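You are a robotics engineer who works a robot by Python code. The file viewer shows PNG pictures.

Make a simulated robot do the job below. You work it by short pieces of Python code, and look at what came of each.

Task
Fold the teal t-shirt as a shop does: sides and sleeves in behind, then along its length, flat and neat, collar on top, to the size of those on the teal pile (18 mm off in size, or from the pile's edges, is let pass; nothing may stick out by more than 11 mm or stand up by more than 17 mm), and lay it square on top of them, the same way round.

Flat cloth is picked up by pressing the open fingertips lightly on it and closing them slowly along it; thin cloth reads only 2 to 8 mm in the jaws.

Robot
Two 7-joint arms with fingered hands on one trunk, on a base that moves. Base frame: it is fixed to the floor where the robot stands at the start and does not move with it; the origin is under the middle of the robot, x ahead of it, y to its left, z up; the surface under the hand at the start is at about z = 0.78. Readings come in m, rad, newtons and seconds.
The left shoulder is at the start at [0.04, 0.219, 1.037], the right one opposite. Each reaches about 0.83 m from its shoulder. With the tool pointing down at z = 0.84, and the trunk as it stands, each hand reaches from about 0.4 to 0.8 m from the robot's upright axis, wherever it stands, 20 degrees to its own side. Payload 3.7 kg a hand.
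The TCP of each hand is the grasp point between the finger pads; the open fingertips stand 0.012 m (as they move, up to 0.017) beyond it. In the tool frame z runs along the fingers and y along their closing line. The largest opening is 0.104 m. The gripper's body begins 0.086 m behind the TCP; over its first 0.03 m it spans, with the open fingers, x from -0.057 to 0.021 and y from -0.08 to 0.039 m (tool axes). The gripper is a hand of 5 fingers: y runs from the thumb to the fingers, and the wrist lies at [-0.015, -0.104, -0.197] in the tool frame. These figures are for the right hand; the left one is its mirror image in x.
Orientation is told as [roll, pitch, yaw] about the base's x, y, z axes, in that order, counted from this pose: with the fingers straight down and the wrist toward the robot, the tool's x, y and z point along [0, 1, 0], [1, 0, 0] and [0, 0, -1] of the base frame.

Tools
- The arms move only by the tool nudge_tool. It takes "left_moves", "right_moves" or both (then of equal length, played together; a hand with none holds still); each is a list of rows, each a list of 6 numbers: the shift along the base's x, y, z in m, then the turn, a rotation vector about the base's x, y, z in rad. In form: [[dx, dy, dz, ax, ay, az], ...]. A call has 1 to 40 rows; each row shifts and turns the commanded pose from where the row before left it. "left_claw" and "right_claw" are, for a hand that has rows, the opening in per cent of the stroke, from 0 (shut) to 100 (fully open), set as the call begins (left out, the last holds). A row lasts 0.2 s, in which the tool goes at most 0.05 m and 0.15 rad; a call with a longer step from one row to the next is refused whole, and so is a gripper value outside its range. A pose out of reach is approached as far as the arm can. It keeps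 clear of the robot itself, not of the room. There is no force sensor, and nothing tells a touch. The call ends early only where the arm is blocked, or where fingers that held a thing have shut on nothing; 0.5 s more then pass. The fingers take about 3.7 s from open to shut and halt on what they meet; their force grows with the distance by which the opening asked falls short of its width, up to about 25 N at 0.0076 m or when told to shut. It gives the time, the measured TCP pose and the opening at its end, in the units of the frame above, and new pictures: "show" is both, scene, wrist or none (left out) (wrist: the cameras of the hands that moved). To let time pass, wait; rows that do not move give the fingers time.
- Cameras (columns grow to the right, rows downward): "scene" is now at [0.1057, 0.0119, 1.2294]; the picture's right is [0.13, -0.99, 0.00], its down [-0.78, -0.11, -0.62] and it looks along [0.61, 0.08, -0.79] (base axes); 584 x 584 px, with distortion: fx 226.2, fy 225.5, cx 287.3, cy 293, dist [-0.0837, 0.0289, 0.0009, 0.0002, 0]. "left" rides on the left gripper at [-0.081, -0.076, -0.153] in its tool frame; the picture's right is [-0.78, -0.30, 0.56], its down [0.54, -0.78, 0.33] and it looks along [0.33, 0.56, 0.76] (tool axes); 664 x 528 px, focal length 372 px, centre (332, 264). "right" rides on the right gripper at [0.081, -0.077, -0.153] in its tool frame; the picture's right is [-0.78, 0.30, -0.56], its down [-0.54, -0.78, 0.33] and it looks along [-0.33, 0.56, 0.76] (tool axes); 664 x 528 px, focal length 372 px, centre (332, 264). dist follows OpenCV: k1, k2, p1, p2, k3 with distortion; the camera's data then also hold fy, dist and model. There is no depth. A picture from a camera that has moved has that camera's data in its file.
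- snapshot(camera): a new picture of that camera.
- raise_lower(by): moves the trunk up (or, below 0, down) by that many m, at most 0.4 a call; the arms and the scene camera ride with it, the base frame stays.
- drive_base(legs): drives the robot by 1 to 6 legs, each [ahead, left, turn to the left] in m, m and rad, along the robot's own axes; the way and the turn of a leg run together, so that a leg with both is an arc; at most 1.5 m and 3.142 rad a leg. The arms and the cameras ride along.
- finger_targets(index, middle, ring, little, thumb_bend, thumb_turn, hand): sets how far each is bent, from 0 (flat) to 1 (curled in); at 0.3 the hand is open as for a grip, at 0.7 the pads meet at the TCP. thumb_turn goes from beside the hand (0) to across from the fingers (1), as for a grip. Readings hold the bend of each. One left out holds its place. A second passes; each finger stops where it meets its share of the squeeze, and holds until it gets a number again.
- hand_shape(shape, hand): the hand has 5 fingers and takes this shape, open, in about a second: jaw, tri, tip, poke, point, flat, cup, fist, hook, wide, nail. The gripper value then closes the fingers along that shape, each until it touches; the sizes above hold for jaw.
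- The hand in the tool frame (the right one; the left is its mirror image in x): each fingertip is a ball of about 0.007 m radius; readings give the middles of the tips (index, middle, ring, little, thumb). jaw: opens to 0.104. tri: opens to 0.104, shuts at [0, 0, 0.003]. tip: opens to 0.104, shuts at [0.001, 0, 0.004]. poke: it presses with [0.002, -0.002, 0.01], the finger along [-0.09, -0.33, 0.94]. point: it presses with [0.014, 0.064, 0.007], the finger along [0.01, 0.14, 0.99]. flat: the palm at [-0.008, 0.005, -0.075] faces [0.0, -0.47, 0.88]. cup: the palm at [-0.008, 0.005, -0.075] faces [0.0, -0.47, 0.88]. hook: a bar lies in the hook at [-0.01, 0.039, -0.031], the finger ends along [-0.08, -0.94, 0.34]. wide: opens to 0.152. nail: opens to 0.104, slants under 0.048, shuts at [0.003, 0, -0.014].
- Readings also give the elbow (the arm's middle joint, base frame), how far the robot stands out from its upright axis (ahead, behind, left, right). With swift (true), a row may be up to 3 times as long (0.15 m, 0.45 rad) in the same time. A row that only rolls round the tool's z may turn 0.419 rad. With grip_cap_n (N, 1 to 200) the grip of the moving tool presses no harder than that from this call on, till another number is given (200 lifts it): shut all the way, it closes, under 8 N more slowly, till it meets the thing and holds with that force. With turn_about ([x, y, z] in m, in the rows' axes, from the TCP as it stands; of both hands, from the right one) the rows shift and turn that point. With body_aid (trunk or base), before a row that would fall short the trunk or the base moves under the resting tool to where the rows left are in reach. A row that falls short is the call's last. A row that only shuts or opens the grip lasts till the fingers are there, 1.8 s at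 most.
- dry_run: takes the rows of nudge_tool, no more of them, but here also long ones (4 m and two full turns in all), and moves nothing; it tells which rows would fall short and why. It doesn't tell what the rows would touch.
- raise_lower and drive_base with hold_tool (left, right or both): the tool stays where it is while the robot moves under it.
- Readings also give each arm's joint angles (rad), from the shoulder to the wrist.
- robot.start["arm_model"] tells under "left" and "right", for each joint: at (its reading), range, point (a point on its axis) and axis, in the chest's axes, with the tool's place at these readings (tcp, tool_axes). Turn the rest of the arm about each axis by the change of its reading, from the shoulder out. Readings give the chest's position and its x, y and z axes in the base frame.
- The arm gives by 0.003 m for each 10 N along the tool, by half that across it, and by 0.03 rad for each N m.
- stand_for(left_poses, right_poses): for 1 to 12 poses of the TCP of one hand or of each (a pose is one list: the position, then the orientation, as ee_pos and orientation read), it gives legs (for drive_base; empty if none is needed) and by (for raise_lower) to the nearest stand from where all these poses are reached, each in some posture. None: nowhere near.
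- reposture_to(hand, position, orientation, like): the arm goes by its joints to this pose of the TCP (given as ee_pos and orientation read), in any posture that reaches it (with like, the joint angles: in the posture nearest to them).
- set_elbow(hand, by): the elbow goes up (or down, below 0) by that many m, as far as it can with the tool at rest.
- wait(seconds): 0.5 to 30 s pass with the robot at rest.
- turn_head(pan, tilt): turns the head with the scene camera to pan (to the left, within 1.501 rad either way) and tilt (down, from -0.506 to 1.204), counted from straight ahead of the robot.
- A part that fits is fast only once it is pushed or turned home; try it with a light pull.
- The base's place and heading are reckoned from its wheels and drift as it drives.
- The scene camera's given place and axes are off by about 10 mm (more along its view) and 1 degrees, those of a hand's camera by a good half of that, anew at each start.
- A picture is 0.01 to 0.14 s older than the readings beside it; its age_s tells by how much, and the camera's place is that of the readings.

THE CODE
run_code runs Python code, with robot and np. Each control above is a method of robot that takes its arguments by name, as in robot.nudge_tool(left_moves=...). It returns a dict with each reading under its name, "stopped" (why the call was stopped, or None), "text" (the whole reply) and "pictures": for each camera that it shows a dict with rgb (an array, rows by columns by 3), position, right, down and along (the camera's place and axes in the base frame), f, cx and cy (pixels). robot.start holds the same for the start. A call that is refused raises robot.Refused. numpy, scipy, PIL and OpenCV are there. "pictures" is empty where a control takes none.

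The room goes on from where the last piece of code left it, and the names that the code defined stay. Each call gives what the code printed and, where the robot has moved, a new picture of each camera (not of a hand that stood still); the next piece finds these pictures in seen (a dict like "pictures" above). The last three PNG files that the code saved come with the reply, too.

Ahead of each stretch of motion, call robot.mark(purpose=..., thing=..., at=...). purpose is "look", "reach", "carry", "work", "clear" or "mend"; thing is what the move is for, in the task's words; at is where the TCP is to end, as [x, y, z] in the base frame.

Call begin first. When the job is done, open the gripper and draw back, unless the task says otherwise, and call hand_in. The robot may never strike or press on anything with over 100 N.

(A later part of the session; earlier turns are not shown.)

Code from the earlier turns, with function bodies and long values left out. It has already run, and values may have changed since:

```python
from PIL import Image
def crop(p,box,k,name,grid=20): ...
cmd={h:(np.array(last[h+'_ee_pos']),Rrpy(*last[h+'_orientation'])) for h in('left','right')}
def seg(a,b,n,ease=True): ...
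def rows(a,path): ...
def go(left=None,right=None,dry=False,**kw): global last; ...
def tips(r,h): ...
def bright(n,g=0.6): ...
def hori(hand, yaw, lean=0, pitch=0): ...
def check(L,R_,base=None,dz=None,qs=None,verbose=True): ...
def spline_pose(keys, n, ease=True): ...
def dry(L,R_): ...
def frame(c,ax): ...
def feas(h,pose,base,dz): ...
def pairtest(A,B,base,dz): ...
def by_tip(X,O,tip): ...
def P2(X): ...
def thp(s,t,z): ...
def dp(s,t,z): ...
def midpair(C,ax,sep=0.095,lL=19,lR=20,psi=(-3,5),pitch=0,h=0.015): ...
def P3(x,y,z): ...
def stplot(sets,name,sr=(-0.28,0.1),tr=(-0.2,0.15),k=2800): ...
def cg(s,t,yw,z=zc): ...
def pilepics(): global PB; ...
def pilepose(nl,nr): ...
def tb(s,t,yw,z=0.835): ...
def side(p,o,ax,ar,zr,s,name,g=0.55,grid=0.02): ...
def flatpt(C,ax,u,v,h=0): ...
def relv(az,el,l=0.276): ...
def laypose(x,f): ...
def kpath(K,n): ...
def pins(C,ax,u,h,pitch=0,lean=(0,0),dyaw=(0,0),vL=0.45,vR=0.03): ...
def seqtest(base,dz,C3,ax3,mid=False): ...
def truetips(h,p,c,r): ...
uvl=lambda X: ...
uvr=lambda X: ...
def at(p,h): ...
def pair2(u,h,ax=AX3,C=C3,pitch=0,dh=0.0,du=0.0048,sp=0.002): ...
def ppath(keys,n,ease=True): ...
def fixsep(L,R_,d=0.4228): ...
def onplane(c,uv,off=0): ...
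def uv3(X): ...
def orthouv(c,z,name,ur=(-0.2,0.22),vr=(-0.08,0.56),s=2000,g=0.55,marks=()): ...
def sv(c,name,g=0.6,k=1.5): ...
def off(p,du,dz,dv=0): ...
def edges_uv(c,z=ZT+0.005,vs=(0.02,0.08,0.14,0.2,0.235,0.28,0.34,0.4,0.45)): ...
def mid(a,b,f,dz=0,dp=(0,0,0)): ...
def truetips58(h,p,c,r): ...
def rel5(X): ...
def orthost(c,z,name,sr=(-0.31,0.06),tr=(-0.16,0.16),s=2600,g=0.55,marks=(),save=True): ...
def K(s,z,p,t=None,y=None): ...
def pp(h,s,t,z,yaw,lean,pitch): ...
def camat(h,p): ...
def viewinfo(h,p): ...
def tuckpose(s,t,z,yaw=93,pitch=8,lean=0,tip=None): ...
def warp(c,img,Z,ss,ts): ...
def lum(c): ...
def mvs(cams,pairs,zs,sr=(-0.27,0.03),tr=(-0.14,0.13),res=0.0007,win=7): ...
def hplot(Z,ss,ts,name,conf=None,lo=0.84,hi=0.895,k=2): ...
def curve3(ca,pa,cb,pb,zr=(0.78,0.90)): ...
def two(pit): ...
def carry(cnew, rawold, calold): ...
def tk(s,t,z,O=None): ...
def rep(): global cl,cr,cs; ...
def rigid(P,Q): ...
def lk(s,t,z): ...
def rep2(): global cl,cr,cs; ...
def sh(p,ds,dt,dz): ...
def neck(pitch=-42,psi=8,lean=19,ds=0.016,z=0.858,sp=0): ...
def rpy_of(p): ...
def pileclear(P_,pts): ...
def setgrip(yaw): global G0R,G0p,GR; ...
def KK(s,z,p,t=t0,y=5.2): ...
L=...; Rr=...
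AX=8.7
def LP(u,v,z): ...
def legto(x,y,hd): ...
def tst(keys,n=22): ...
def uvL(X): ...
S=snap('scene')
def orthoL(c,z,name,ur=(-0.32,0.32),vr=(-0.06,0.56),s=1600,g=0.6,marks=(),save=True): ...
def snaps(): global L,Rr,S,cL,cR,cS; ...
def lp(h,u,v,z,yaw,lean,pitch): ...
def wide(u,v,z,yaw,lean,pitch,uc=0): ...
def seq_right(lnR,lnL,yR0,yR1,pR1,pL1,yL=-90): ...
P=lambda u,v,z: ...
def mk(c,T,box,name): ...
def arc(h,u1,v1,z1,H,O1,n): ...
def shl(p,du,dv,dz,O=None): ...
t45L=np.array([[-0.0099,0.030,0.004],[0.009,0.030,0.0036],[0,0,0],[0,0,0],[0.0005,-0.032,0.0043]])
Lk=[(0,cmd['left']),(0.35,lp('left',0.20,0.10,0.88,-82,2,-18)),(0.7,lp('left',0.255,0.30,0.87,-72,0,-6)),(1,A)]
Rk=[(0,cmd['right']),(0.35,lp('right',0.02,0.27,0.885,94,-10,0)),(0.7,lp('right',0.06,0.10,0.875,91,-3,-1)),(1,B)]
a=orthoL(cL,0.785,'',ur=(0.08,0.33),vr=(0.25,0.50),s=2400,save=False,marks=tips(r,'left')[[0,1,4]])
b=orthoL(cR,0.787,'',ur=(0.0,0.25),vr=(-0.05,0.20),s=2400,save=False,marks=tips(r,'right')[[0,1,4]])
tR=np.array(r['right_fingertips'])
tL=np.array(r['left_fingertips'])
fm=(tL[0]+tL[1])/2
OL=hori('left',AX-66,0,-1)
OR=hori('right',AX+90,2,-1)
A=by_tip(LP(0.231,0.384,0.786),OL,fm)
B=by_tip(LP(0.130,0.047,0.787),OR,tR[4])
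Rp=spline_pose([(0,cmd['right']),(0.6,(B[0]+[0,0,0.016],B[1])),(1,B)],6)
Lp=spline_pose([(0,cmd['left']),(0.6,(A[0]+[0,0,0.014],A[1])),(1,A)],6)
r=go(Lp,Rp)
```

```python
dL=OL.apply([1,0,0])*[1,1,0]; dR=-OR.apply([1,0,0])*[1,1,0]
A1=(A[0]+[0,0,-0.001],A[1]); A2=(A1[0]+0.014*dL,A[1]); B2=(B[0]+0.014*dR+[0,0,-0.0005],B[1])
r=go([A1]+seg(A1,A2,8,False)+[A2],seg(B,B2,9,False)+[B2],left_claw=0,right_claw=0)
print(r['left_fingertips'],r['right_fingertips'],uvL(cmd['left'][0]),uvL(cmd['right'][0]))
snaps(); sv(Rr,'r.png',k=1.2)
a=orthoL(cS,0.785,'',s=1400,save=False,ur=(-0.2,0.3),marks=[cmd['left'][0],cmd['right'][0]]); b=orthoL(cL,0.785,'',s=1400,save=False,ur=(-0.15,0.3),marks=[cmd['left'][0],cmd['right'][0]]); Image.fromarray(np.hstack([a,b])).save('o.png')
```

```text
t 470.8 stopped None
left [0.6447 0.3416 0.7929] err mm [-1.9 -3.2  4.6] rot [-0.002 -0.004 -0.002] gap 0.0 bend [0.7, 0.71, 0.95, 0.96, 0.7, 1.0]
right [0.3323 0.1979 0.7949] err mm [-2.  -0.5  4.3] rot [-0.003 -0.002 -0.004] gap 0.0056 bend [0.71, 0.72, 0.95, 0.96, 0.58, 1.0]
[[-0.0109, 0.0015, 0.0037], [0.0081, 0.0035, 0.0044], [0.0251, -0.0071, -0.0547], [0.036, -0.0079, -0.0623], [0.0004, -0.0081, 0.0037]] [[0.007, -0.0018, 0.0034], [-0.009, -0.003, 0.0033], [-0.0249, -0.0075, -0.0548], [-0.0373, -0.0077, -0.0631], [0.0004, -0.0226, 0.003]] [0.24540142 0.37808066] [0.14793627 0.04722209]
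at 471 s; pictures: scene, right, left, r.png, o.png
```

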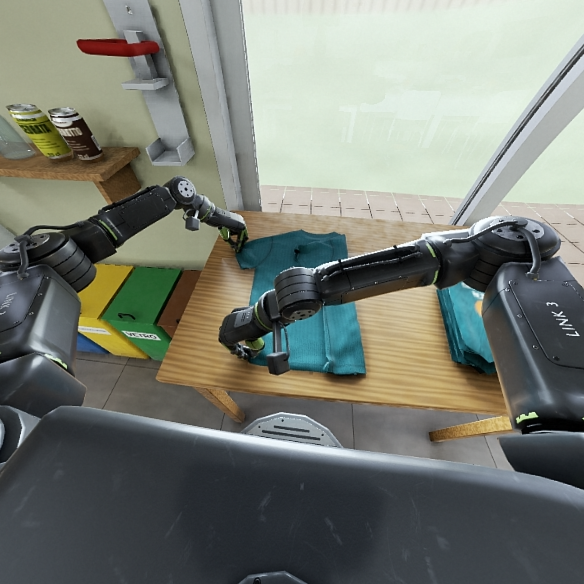

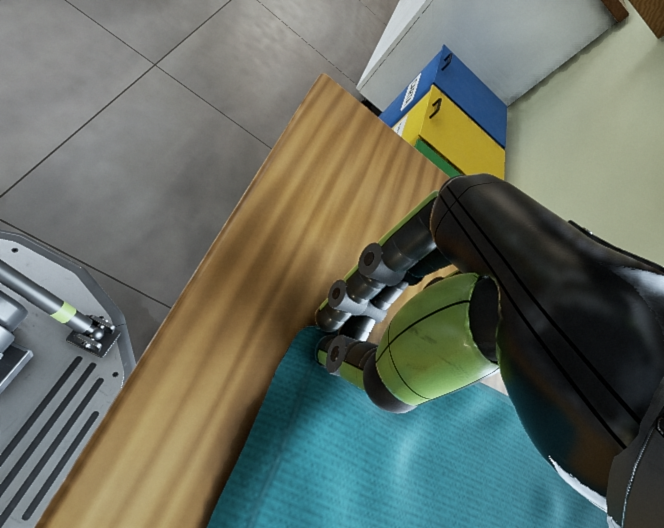

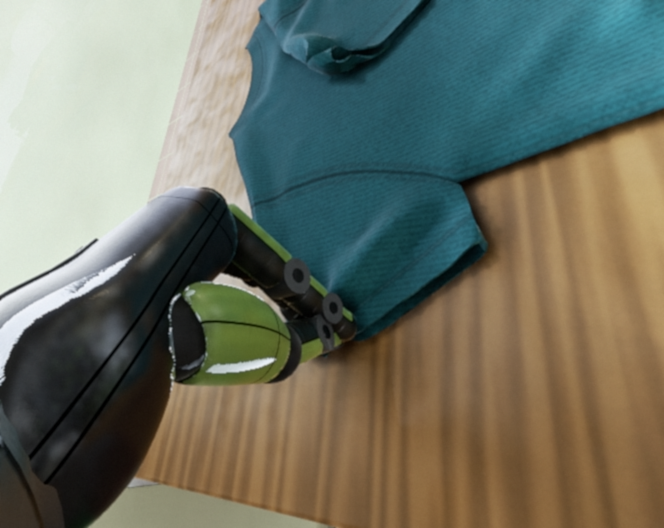

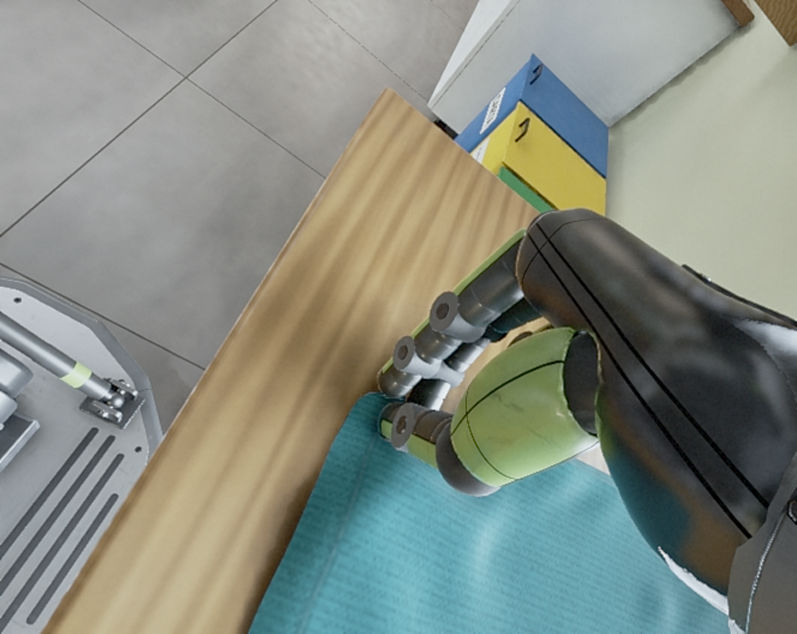

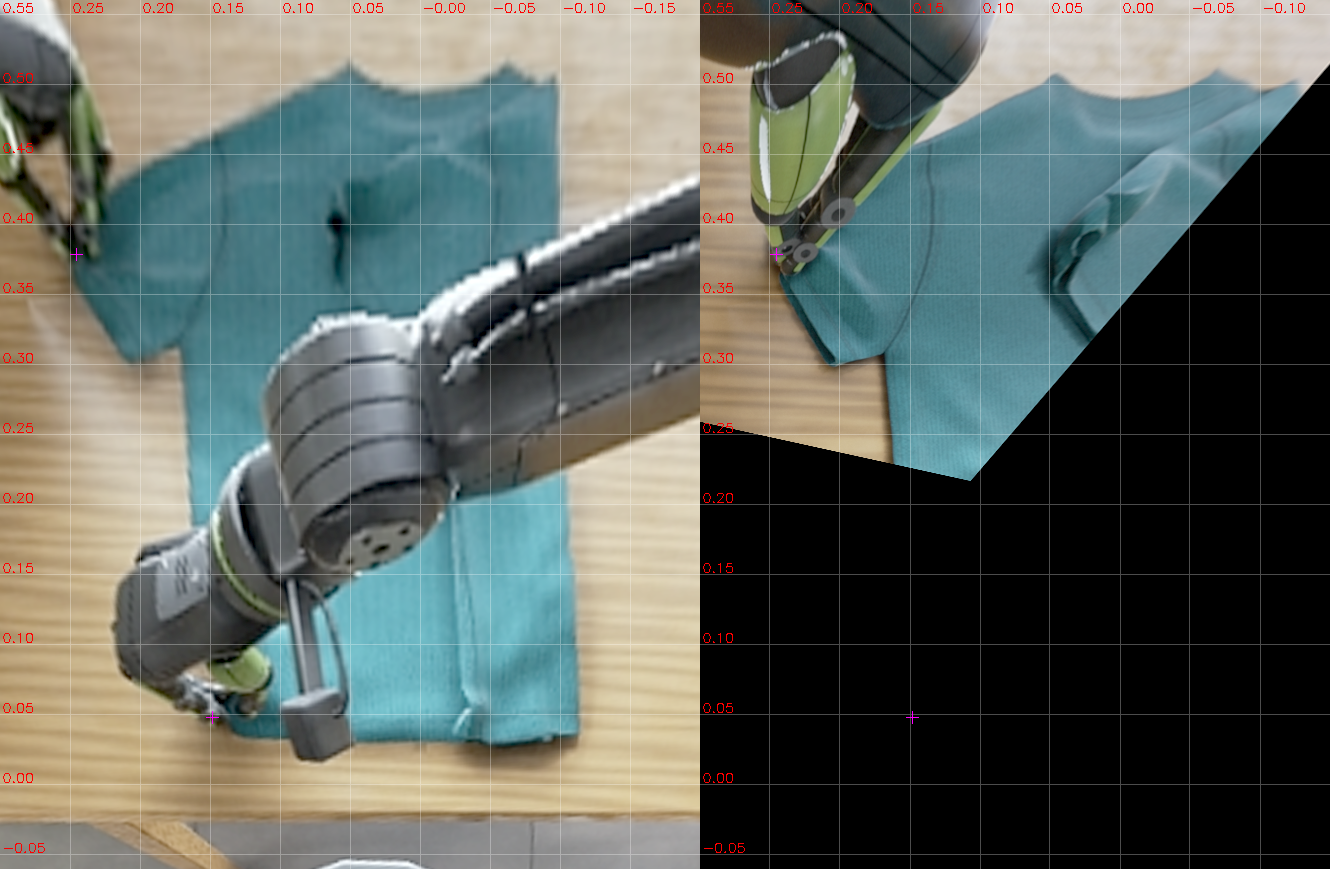

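```python
B3=shl(cmd['right'],0.004,0,0.002)
r=go(None,[B3]*3)
print(r['right_fingertips'])
snaps(); sv(Rr,'r.png',k=1.2)
```

```text
t 472.4 stopped None
left [0.6449 0.3418 0.7925] err mm [-1.7 -3.   4.2] rot [-0.001 -0.005 -0.002] gap 0.0 bend [0.71, 0.71, 1.0, 1.0, 0.7, 1.0]
right [0.3314 0.2009 0.7944] err mm [-2.3 -1.4  1.8] rot [-0.001 -0.    -0.004] gap 0.0 bend [0.72, 0.73, 1.0, 1.0, 0.62, 1.0]
[[0.008, -0.0025, 0.0021], [-0.0094, -0.0041, 0.0016], [-0.025, -0.0049, -0.0657], [-0.0368, -0.0052, -0.0702], [0.0003, -0.015, 0.0022]]
at 472 s; pictures: scene, right, r.png
```

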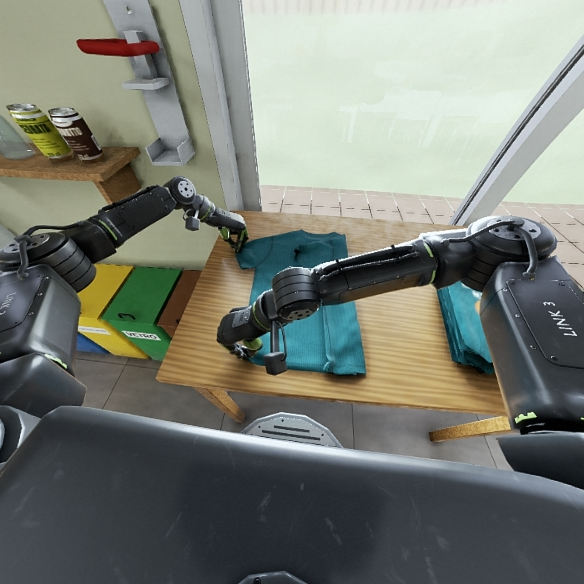

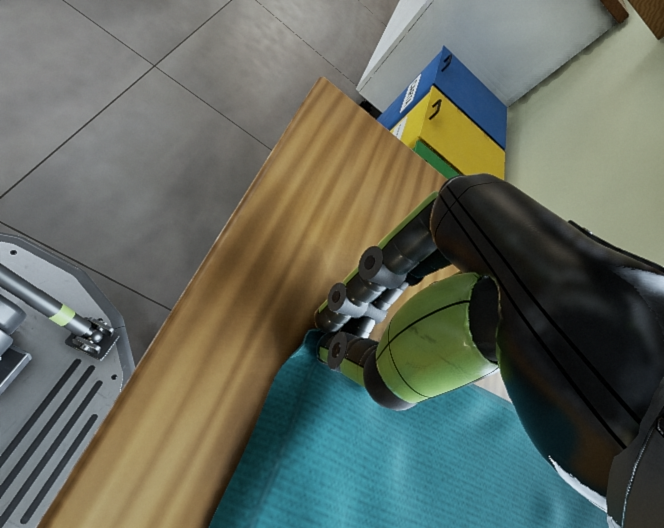

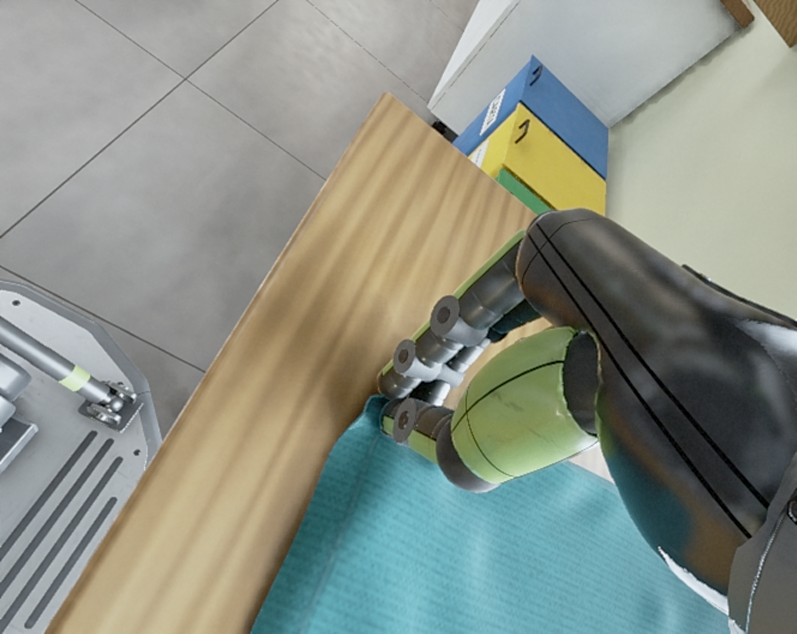

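```python
Lp=arc('left',-0.056,0.387,0.817,0.112,hori('left',AX-98,-12,12),22); Rp=arc('right',0.022,0.042,0.806,0.042,hori('right',AX+90,2,-33),22)
o,q=check(Lp,Rp); d=dry(Lp,Rp); print(d)
print([round(float(np.linalg.norm(a[0]-b[0])),3) for a,b in zip(Lp,Rp)])
if 'every row' in d:
    robot.mark(purpose='work',thing='teal t-shirt',at=[float(x) for x in Lp[-1][0]])
    r=go(Lp[:12],Rp[:12])
    snaps(); sv(Rr,'r.png',k=1.4); sv(L,'l.png',k=1.4)
```

```text
[(0, 0, 186), (0, 0, 188), (0, 0, 191), (0, 0, 193), (0, 0, 196), (0, 0, 198), (0, 0, 200), (0, 0, 202), (0, 0, 203), (0, 0, 203), (0, 0, 203), (0, 0, 201), (0, 0, 198), (0, 0, 192), (0, 0, 185), (0, 0, 178), (0, 0, 170), (0, 0, 163), (0, 0, 156), (0, 0, 150), (0, 0, 144), (0, 0, 140)]
every row is in reach
[0.344, 0.343, 0.343, 0.343, 0.343, 0.343, 0.343, 0.343, 0.344, 0.345, 0.346, 0.347, 0.348, 0.349, 0.35, 0.351, 0.352, 0.353, 0.353, 0.353, 0.354, 0.354]
t 475.9 stopped None
left [0.676  0.1696 0.9169] err mm [-2.2 -3.   1.7] rot [ 0.002 -0.001 -0.003] gap 0.0 bend [0.69, 0.71, 0.99, 1.0, 0.73, 1.0]
right [0.3405 0.126  0.8426] err mm [-1.6 -1.3  0.9] rot [-0.003 -0.    -0.002] gap 0.0 bend [0.72, 0.73, 1.0, 1.0, 0.64, 1.0]
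at 476 s; pictures: scene, right, left, r.png, l.png
```

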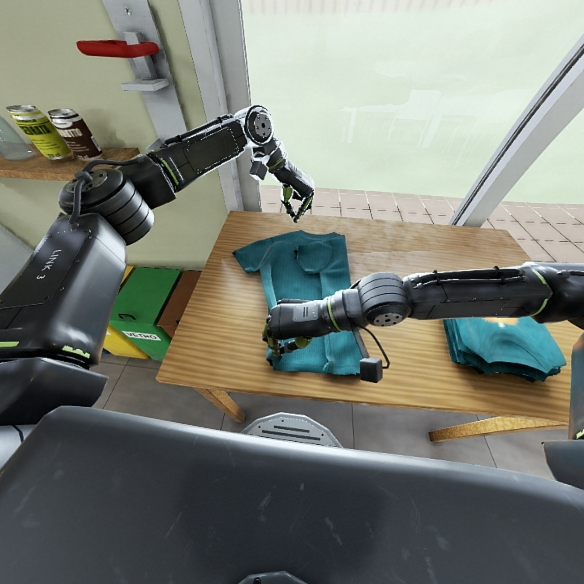

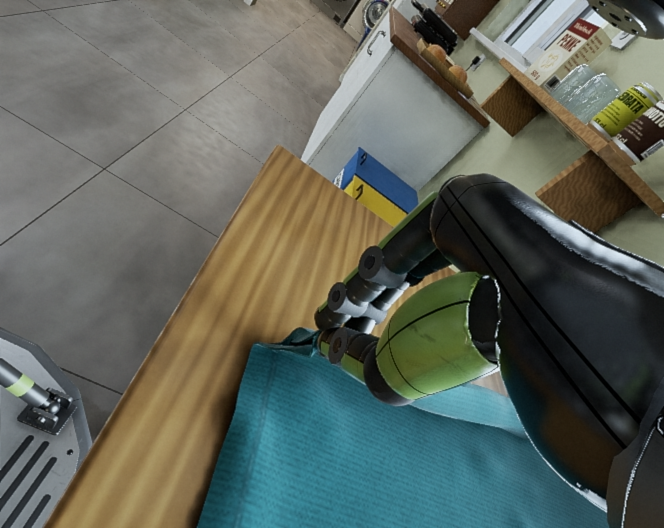

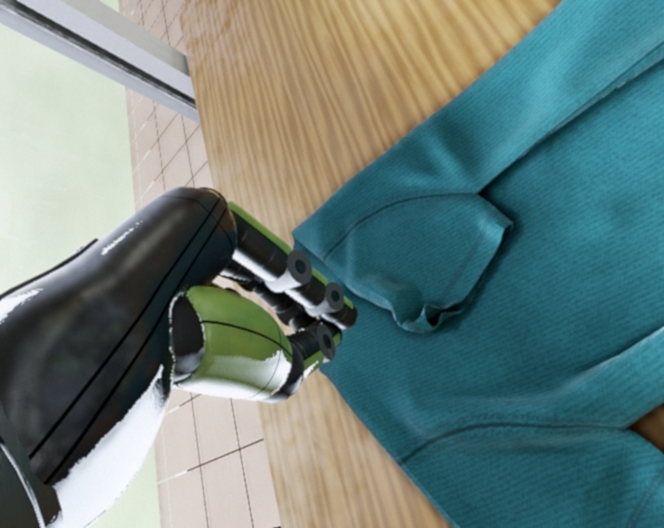

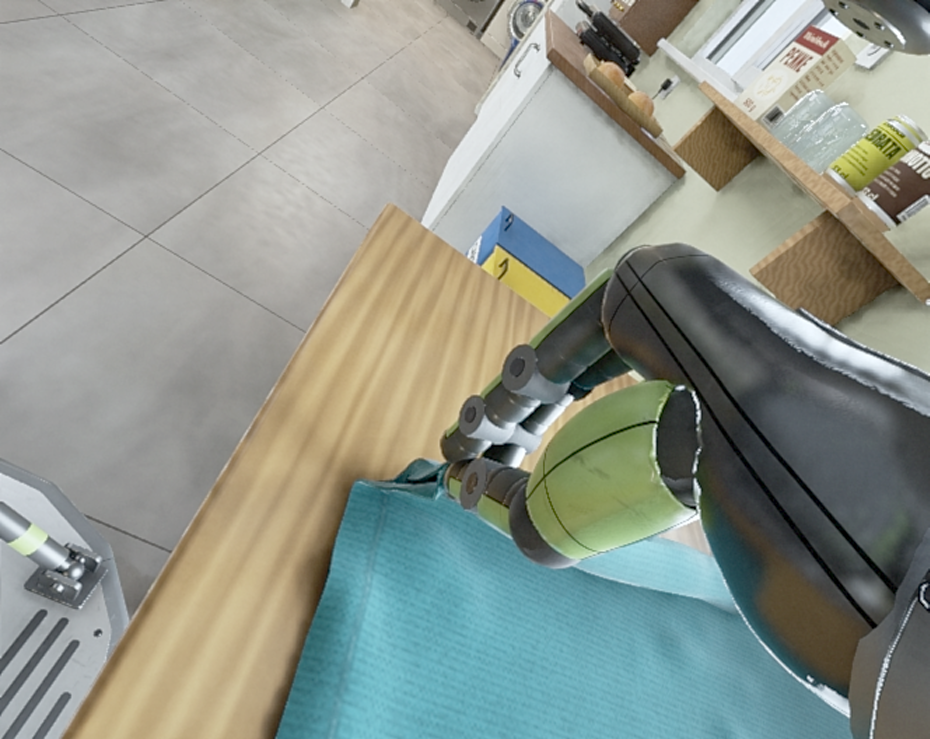

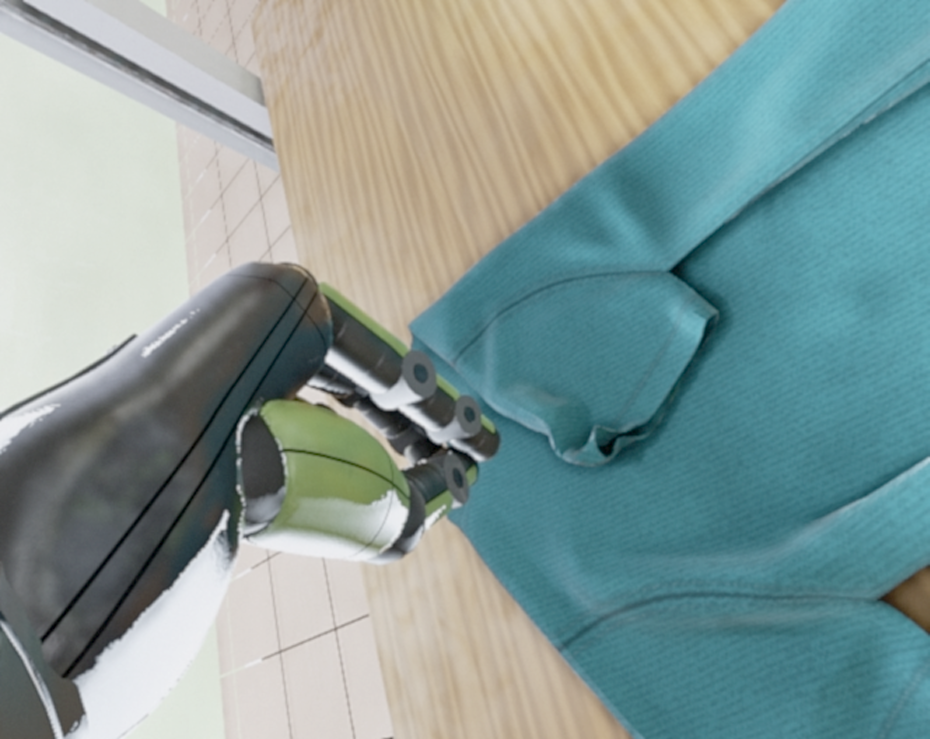

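```python
crop(S,(225,222,360,300),7,'c3.png',grid=10); bright('c3.png'); crop(L,(360,170,540,350),5,'c2.png',grid=20); bright('c2.png')
a=orthoL(cS,0.785,'',s=1600,save=False,ur=(-0.15,0.3),vr=(0.2,0.55)); b=orthoL(cL,0.785,'',s=1600,save=False,ur=(-0.15,0.3),vr=(0.2,0.55)); Image.fromarray(np.hstack([a,b])).save('o.png')
```

```text
at 476 s; pictures: c3.png, c2.png, o.png
```

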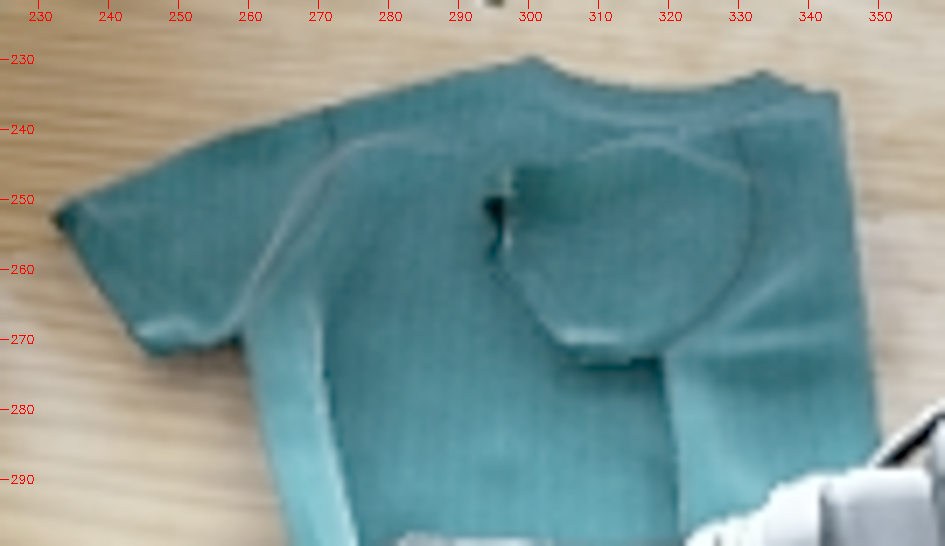

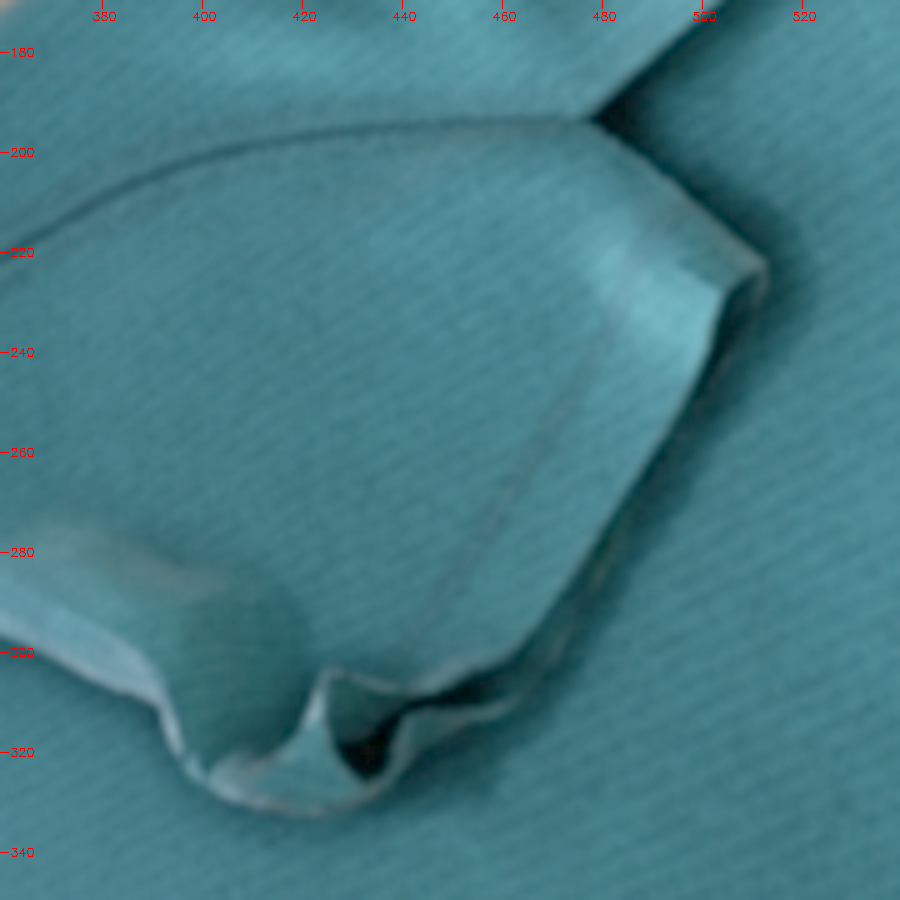

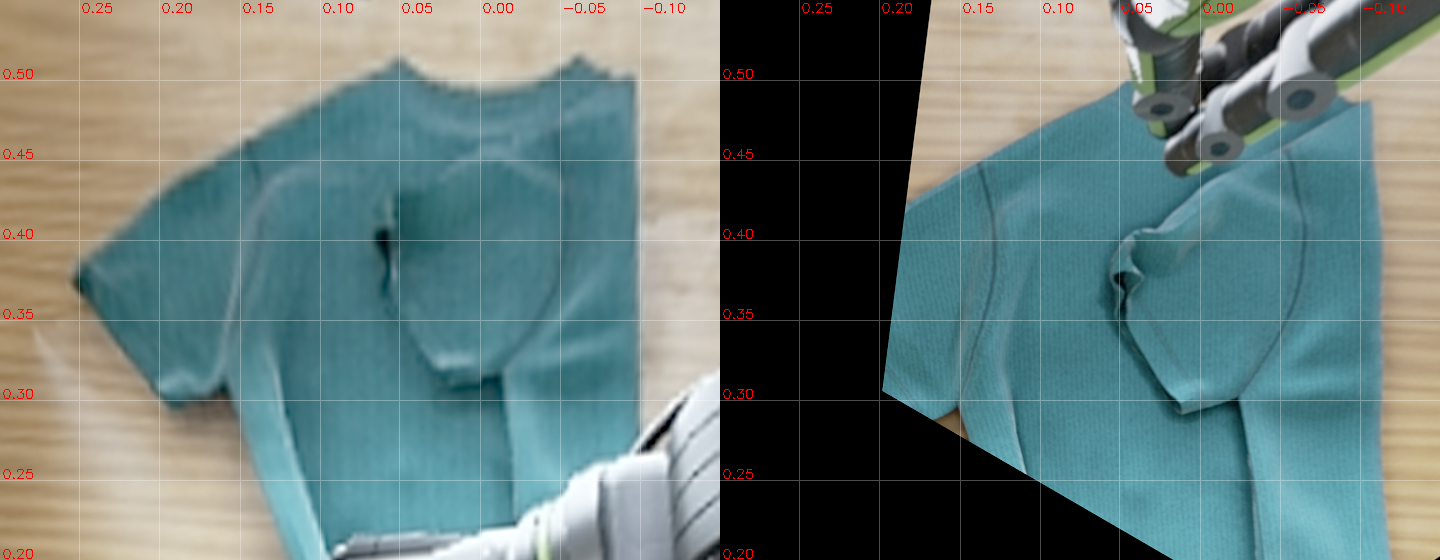

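```python
O1=hori('left',AX-82,0,0); bc=np.array([0,-0.002,0.004])
P=lambda u,v,z,O=O1: by_tip(LP(u,v,z),O,bc)
Lp=spline_pose([(0,cmd['left']),(0.42,P(0.034,0.377,0.815)),(0.58,P(0.038,0.378,0.798)),(0.85,P(0.064,0.384,0.796)),(1,P(0.066,0.385,0.789))],12)
print(np.abs(np.array(rows(cmd['left'],Lp))).max(0))
robot.mark(purpose='work',thing='teal t-shirt sleeve',at=[float(x) for x in Lp[-1][0]])
r=go(Lp,None); print(tips(r,'left')[[0,1,4],2])
OL=hori('left',AX-64,0,-1)
A=by_tip(LP(0.222,0.37,0.825),OL,(t45L[0]+t45L[1])/2)
robot.mark(purpose='mend',thing='teal t-shirt sleeve',at=[float(x) for x in A[0]])
r=go(seg(cmd['left'],P(0.068,0.385,0.82),2),None)
Lp=spline_pose([(0,cmd['left']),(0.5,mid(cmd['left'],A,0.5,dz=0.02)),(1,A)],9)
r=go(Lp,None,left_claw=48)
snaps()
a=orthoL(cS,0.785,'',s=1600,save=False,ur=(-0.15,0.3),vr=(0.2,0.55)); b=orthoL(cL,0.785,'',s=1600,save=False,ur=(-0.15,0.3),vr=(0.2,0.55),marks=tips(r,'left')[[0,1,4]]); Image.fromarray(np.hstack([a,b])).save('o.png'); sv(L,'l.png',k=1.5)
```

```text
[0.00080597 0.01111993 0.02070709 0.03126214 0.02507034 0.01043558]
t 479.6 stopped None
left [0.6794 0.1636 0.7954] err mm [-1.8 -3.   2.4] rot [-0.001 -0.002 -0.004] gap 0.0 bend [0.71, 0.71, 1.0, 1.0, 0.7, 1.0]
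right [0.3404 0.1258 0.8426] err mm [-1.7 -1.5  0.9] rot [-0.003  0.002 -0.001] gap 0.0 bend [0.72, 0.73, 1.0, 1.0, 0.64, 1.0]
[0.79298181 0.79112542 0.795104  ]
t 480.5 stopped None
left [0.6792 0.1669 0.8262] err mm [-1.7 -1.6  2.2] rot [-0.001 -0.002 -0.004] gap 0.0 bend [0.71, 0.71, 1.0, 1.0, 0.7, 1.0]
right [0.3403 0.1259 0.8426] err mm [-1.8 -1.4  0.9] rot [-0.003  0.002 -0.001] gap 0.0 bend [0.72, 0.73, 1.0, 1.0, 0.64, 1.0]
t 483.5 stopped None
left [0.6228 0.3437 0.8309] err mm [-2.6 -1.7  2.6] rot [-0.004 -0.003  0.002] gap 0.0504 bend [0.51, 0.51, 0.95, 0.96, 0.5, 1.0]
right [0.3404 0.1267 0.8425] err mm [-1.7 -0.6  0.8] rot [-0.004  0.001 -0.001] gap 0.0 bend [0.72, 0.73, 1.0, 1.0, 0.64, 1.0]
at 483 s; pictures: scene, left, o.png, l.png
```

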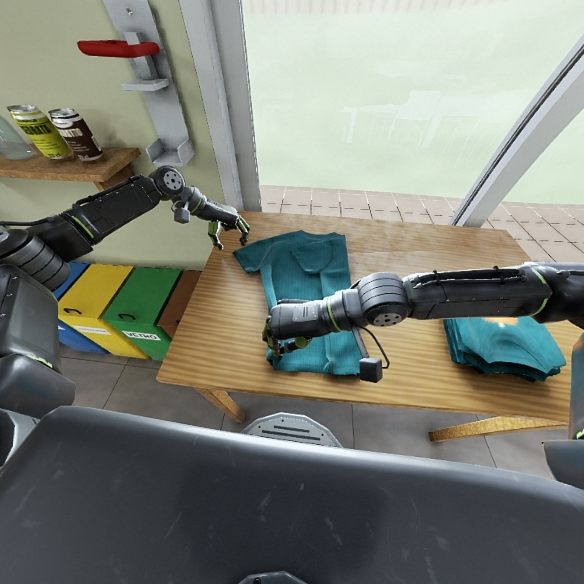

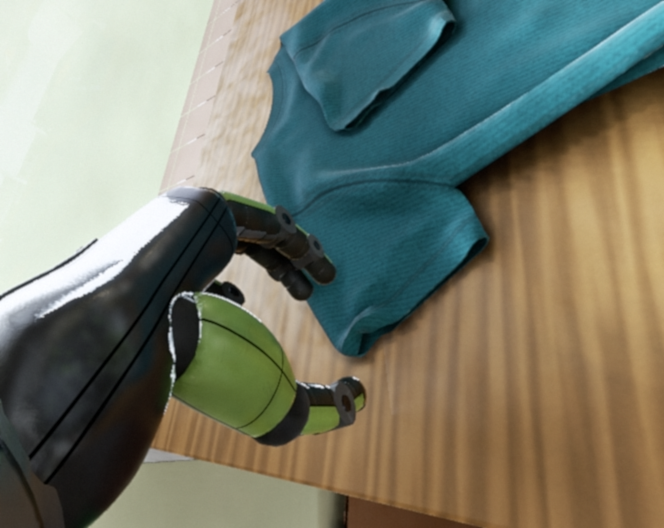

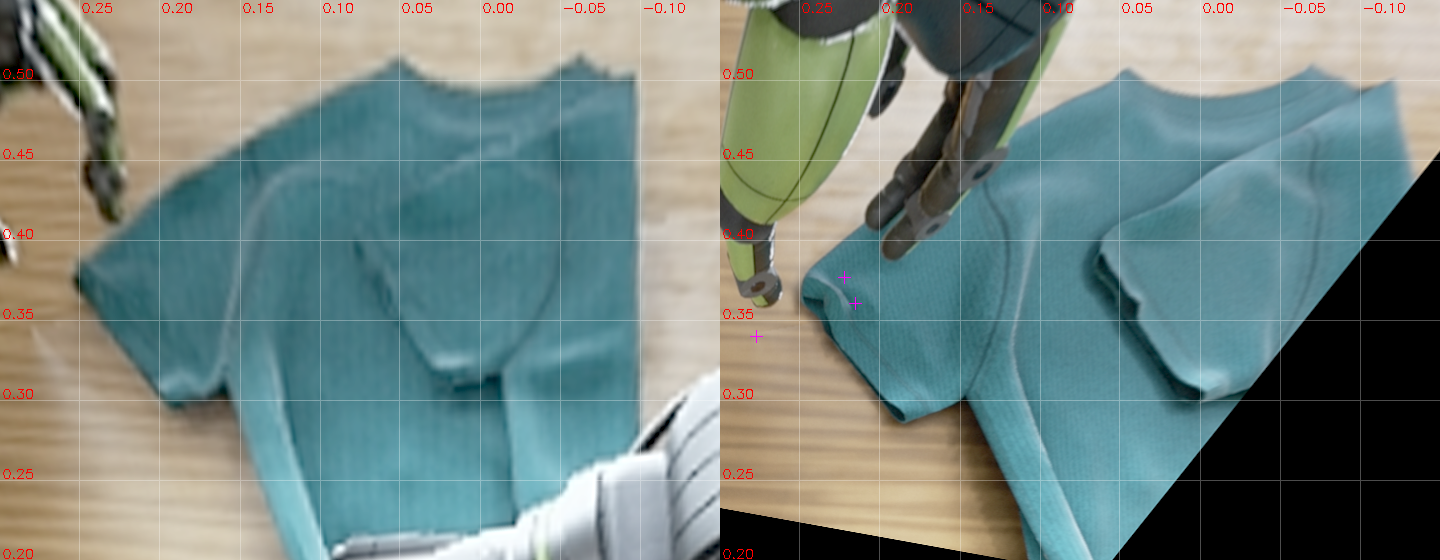

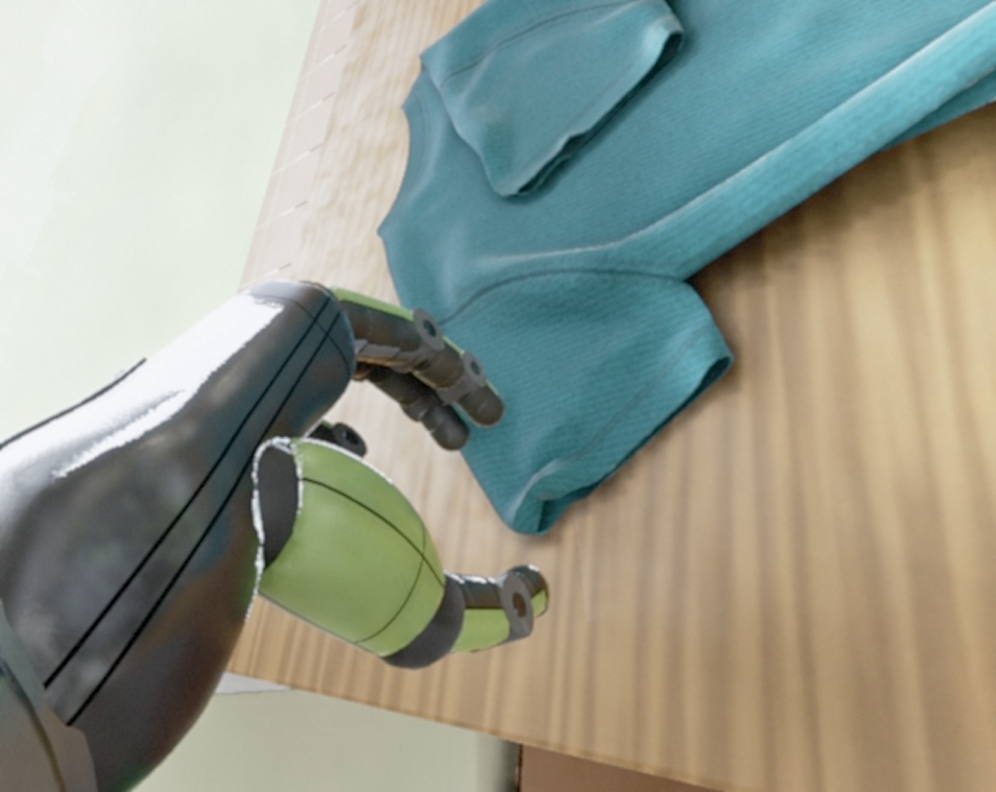

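```python
tL=np.array(r['left_fingertips']); fm=(tL[0]+tL[1])/2
OL=hori('left',AX-60,0,-2)
A=by_tip(LP(0.214,0.366,0.7853),OL,fm)
Lp=spline_pose([(0,cmd['left']),(0.6,(A[0]+[0,0,0.014],A[1])),(1,A)],5)
r=go(Lp,None); print(tips(r,'left')[[0,1,4],2])
dL=OL.apply([1,0,0])*[1,1,0]; A2=(A[0]+0.014*dL,A[1])
r=go(seg(A,A2,10,False)+[A2]*2,None,left_claw=0); print(r['left_fingertips'],uvL(cmd['left'][0]))
r=go(seg(A2,shl(A2,-0.006,0.002,0.025),3),None)
snaps(); sv(L,'l.png',k=1.5)
```

```text
t 484.9 stopped None
left [0.6172 0.3344 0.7919] err mm [-2.3 -3.   4. ] rot [-0.001 -0.001  0.001] gap 0.0508 bend [0.51, 0.51, 0.95, 0.96, 0.5, 1.0]
right [0.34   0.1265 0.8427] err mm [-2.1 -0.8  1. ] rot [-0.004 -0.001 -0.002] gap 0.0 bend [0.72, 0.73, 1.0, 1.0, 0.64, 1.0]
[0.78945048 0.78917587 0.78777454]
t 487.8 stopped None
left [0.6267 0.3238 0.7929] err mm [-1.6 -2.7  5. ] rot [-0.004 -0.003  0.001] gap 0.0 bend [0.71, 0.71, 0.99, 1.0, 0.69, 1.0]
right [0.3402 0.1265 0.8426] err mm [-1.9 -0.8  0.9] rot [-0.004 -0.001 -0.002] gap 0.0 bend [0.72, 0.73, 1.0, 1.0, 0.64, 1.0]
[[-0.0076, -0.0014, 0.0023], [0.0075, 0.0, 0.0032], [0.0243, -0.0069, -0.0613], [0.0349, -0.0068, -0.0673], [0.0019, -0.0116, 0.0038]] [0.23013368 0.35720483]
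t 488.9 stopped None
left [0.6295 0.3178 0.8159] err mm [-1.7 -3.1  3. ] rot [-0.004 -0.    -0.001] gap 0.0 bend [0.71, 0.71, 1.0, 1.0, 0.69, 1.0]
right [0.3404 0.1265 0.8426] err mm [-1.7 -0.8  0.9] rot [-0.004  0.001 -0.001] gap 0.0 bend [0.72, 0.73, 1.0, 1.0, 0.64, 1.0]
at 490 s; pictures: scene, left, l.png
```

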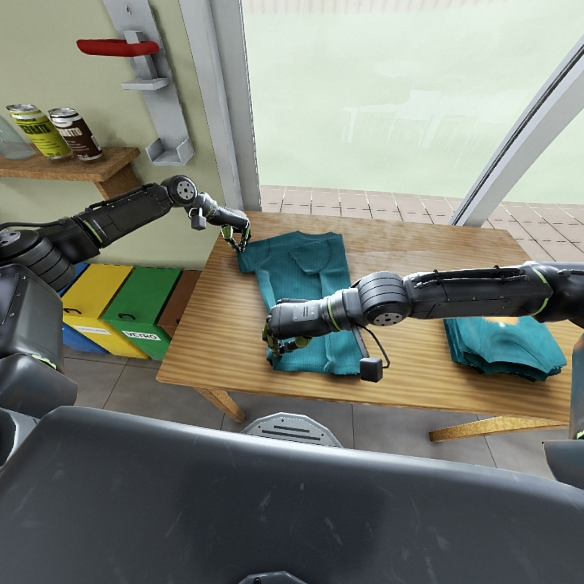

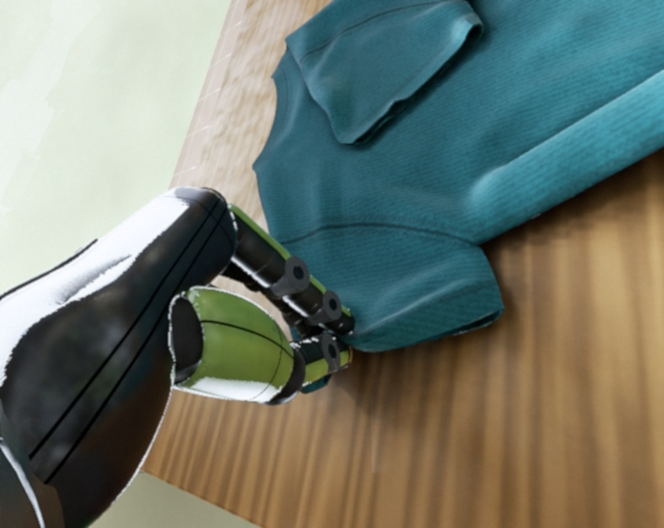

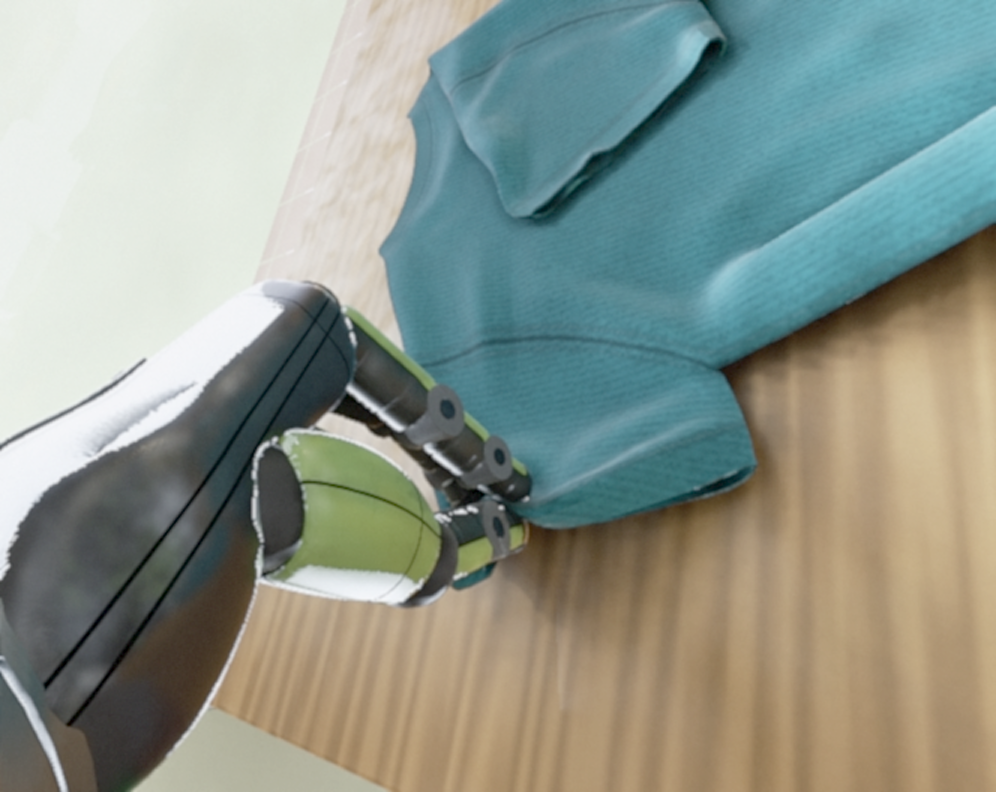

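```python
orthoL(cS,0.787,'o.png',s=1600,ur=(-0.2,0.3),marks=[cmd['left'][0],cmd['right'][0]]); print(uvL(cmd['left'][0]),uvL(cmd['right'][0]))
```

```text
[0.22413368 0.35920483] [0.07648817 0.04418986]
at 490 s; pictures: o.png
```

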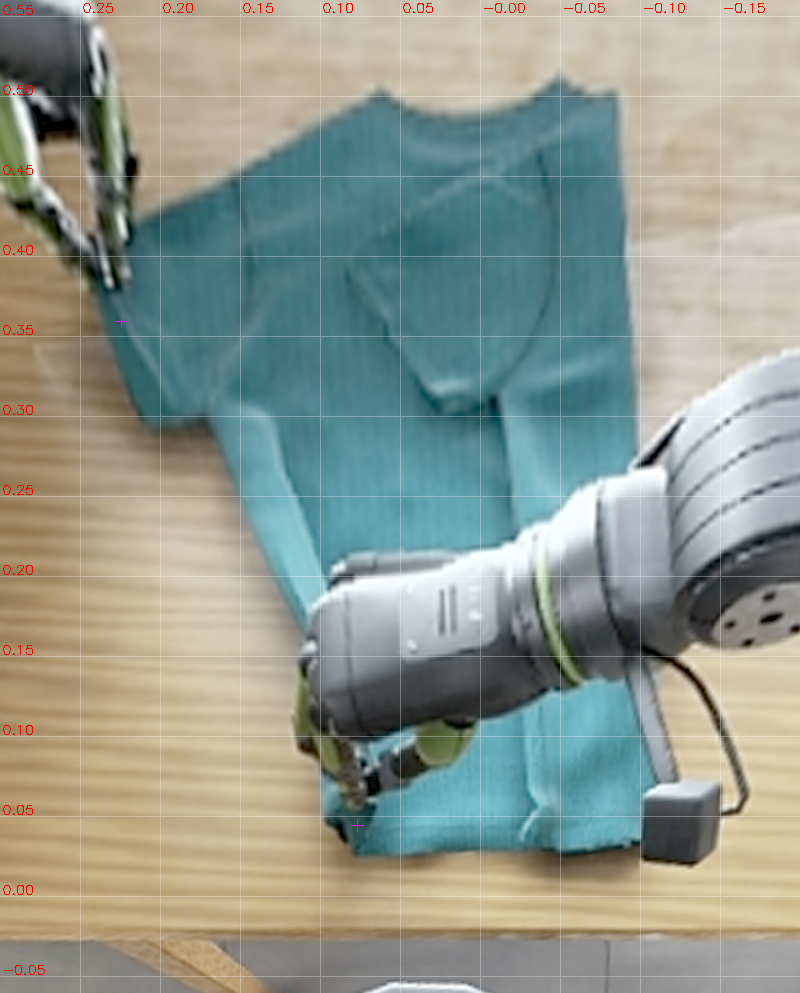

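```python
Rrest=Rp[12:]
Lp=arc('left',-0.050,0.378,0.818,0.098,hori('left',AX-100,-12,12),20)
Rp2=[cmd['right']]*10+spline_pose([(i,p) for i,p in enumerate([cmd['right']]+Rrest)],10)
o,q=check(Lp,Rp2); d=dry(Lp,Rp2); print(d)
print([round(float(np.linalg.norm(a[0]-b[0])),3) for a,b in zip(Lp,Rp2)])
if 'every row' in d:
    robot.mark(purpose='work',thing='teal t-shirt',at=[float(x) for x in Lp[-1][0]])
    r=go(Lp,Rp2)
    snaps(); a=orthoL(cS,0.788,'',s=1600,save=False,ur=(-0.15,0.17)); b=orthoL(cL,0.788,'',s=1600,save=False,ur=(-0.15,0.17)); c=orthoL(cR,0.788,'',s=1600,save=False,ur=(-0.15,0.17)); Image.fromarray(np.hstack([a,b,c])).save('o.png')
```

```text
[(0, 0, 204), (0, 0, 205), (0, 0, 205), (0, 0, 205), (0, 0, 204), (0, 0, 203), (0, 0, 200), (0, 0, 197), (0, 0, 193), (0, 0, 189), (0, 0, 187), (0, 0, 185), (0, 0, 183), (0, 0, 182), (0, 0, 180), (0, 0, 178), (0, 0, 174), (0, 0, 168), (0, 0, 162), (0, 0, 157)]
every row is in reach
[0.348, 0.346, 0.343, 0.341, 0.338, 0.336, 0.334, 0.332, 0.332, 0.332, 0.334, 0.336, 0.338, 0.339, 0.341, 0.342, 0.343, 0.343, 0.344, 0.344]
t 497.7 stopped None
left [0.6894 0.051  0.8203] err mm [-1.8 -1.8  2.3] rot [-0.     0.     0.004] gap 0.0 bend [0.71, 0.72, 1.0, 1.0, 0.69, 1.0]
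right [0.3459 0.0722 0.8072] err mm [-2.3 -0.9  1.2] rot [-0.002  0.001 -0.004] gap 0.0 bend [0.72, 0.73, 1.0, 1.0, 0.64, 1.0]
at 498 s; pictures: scene, right, left, o.png
```

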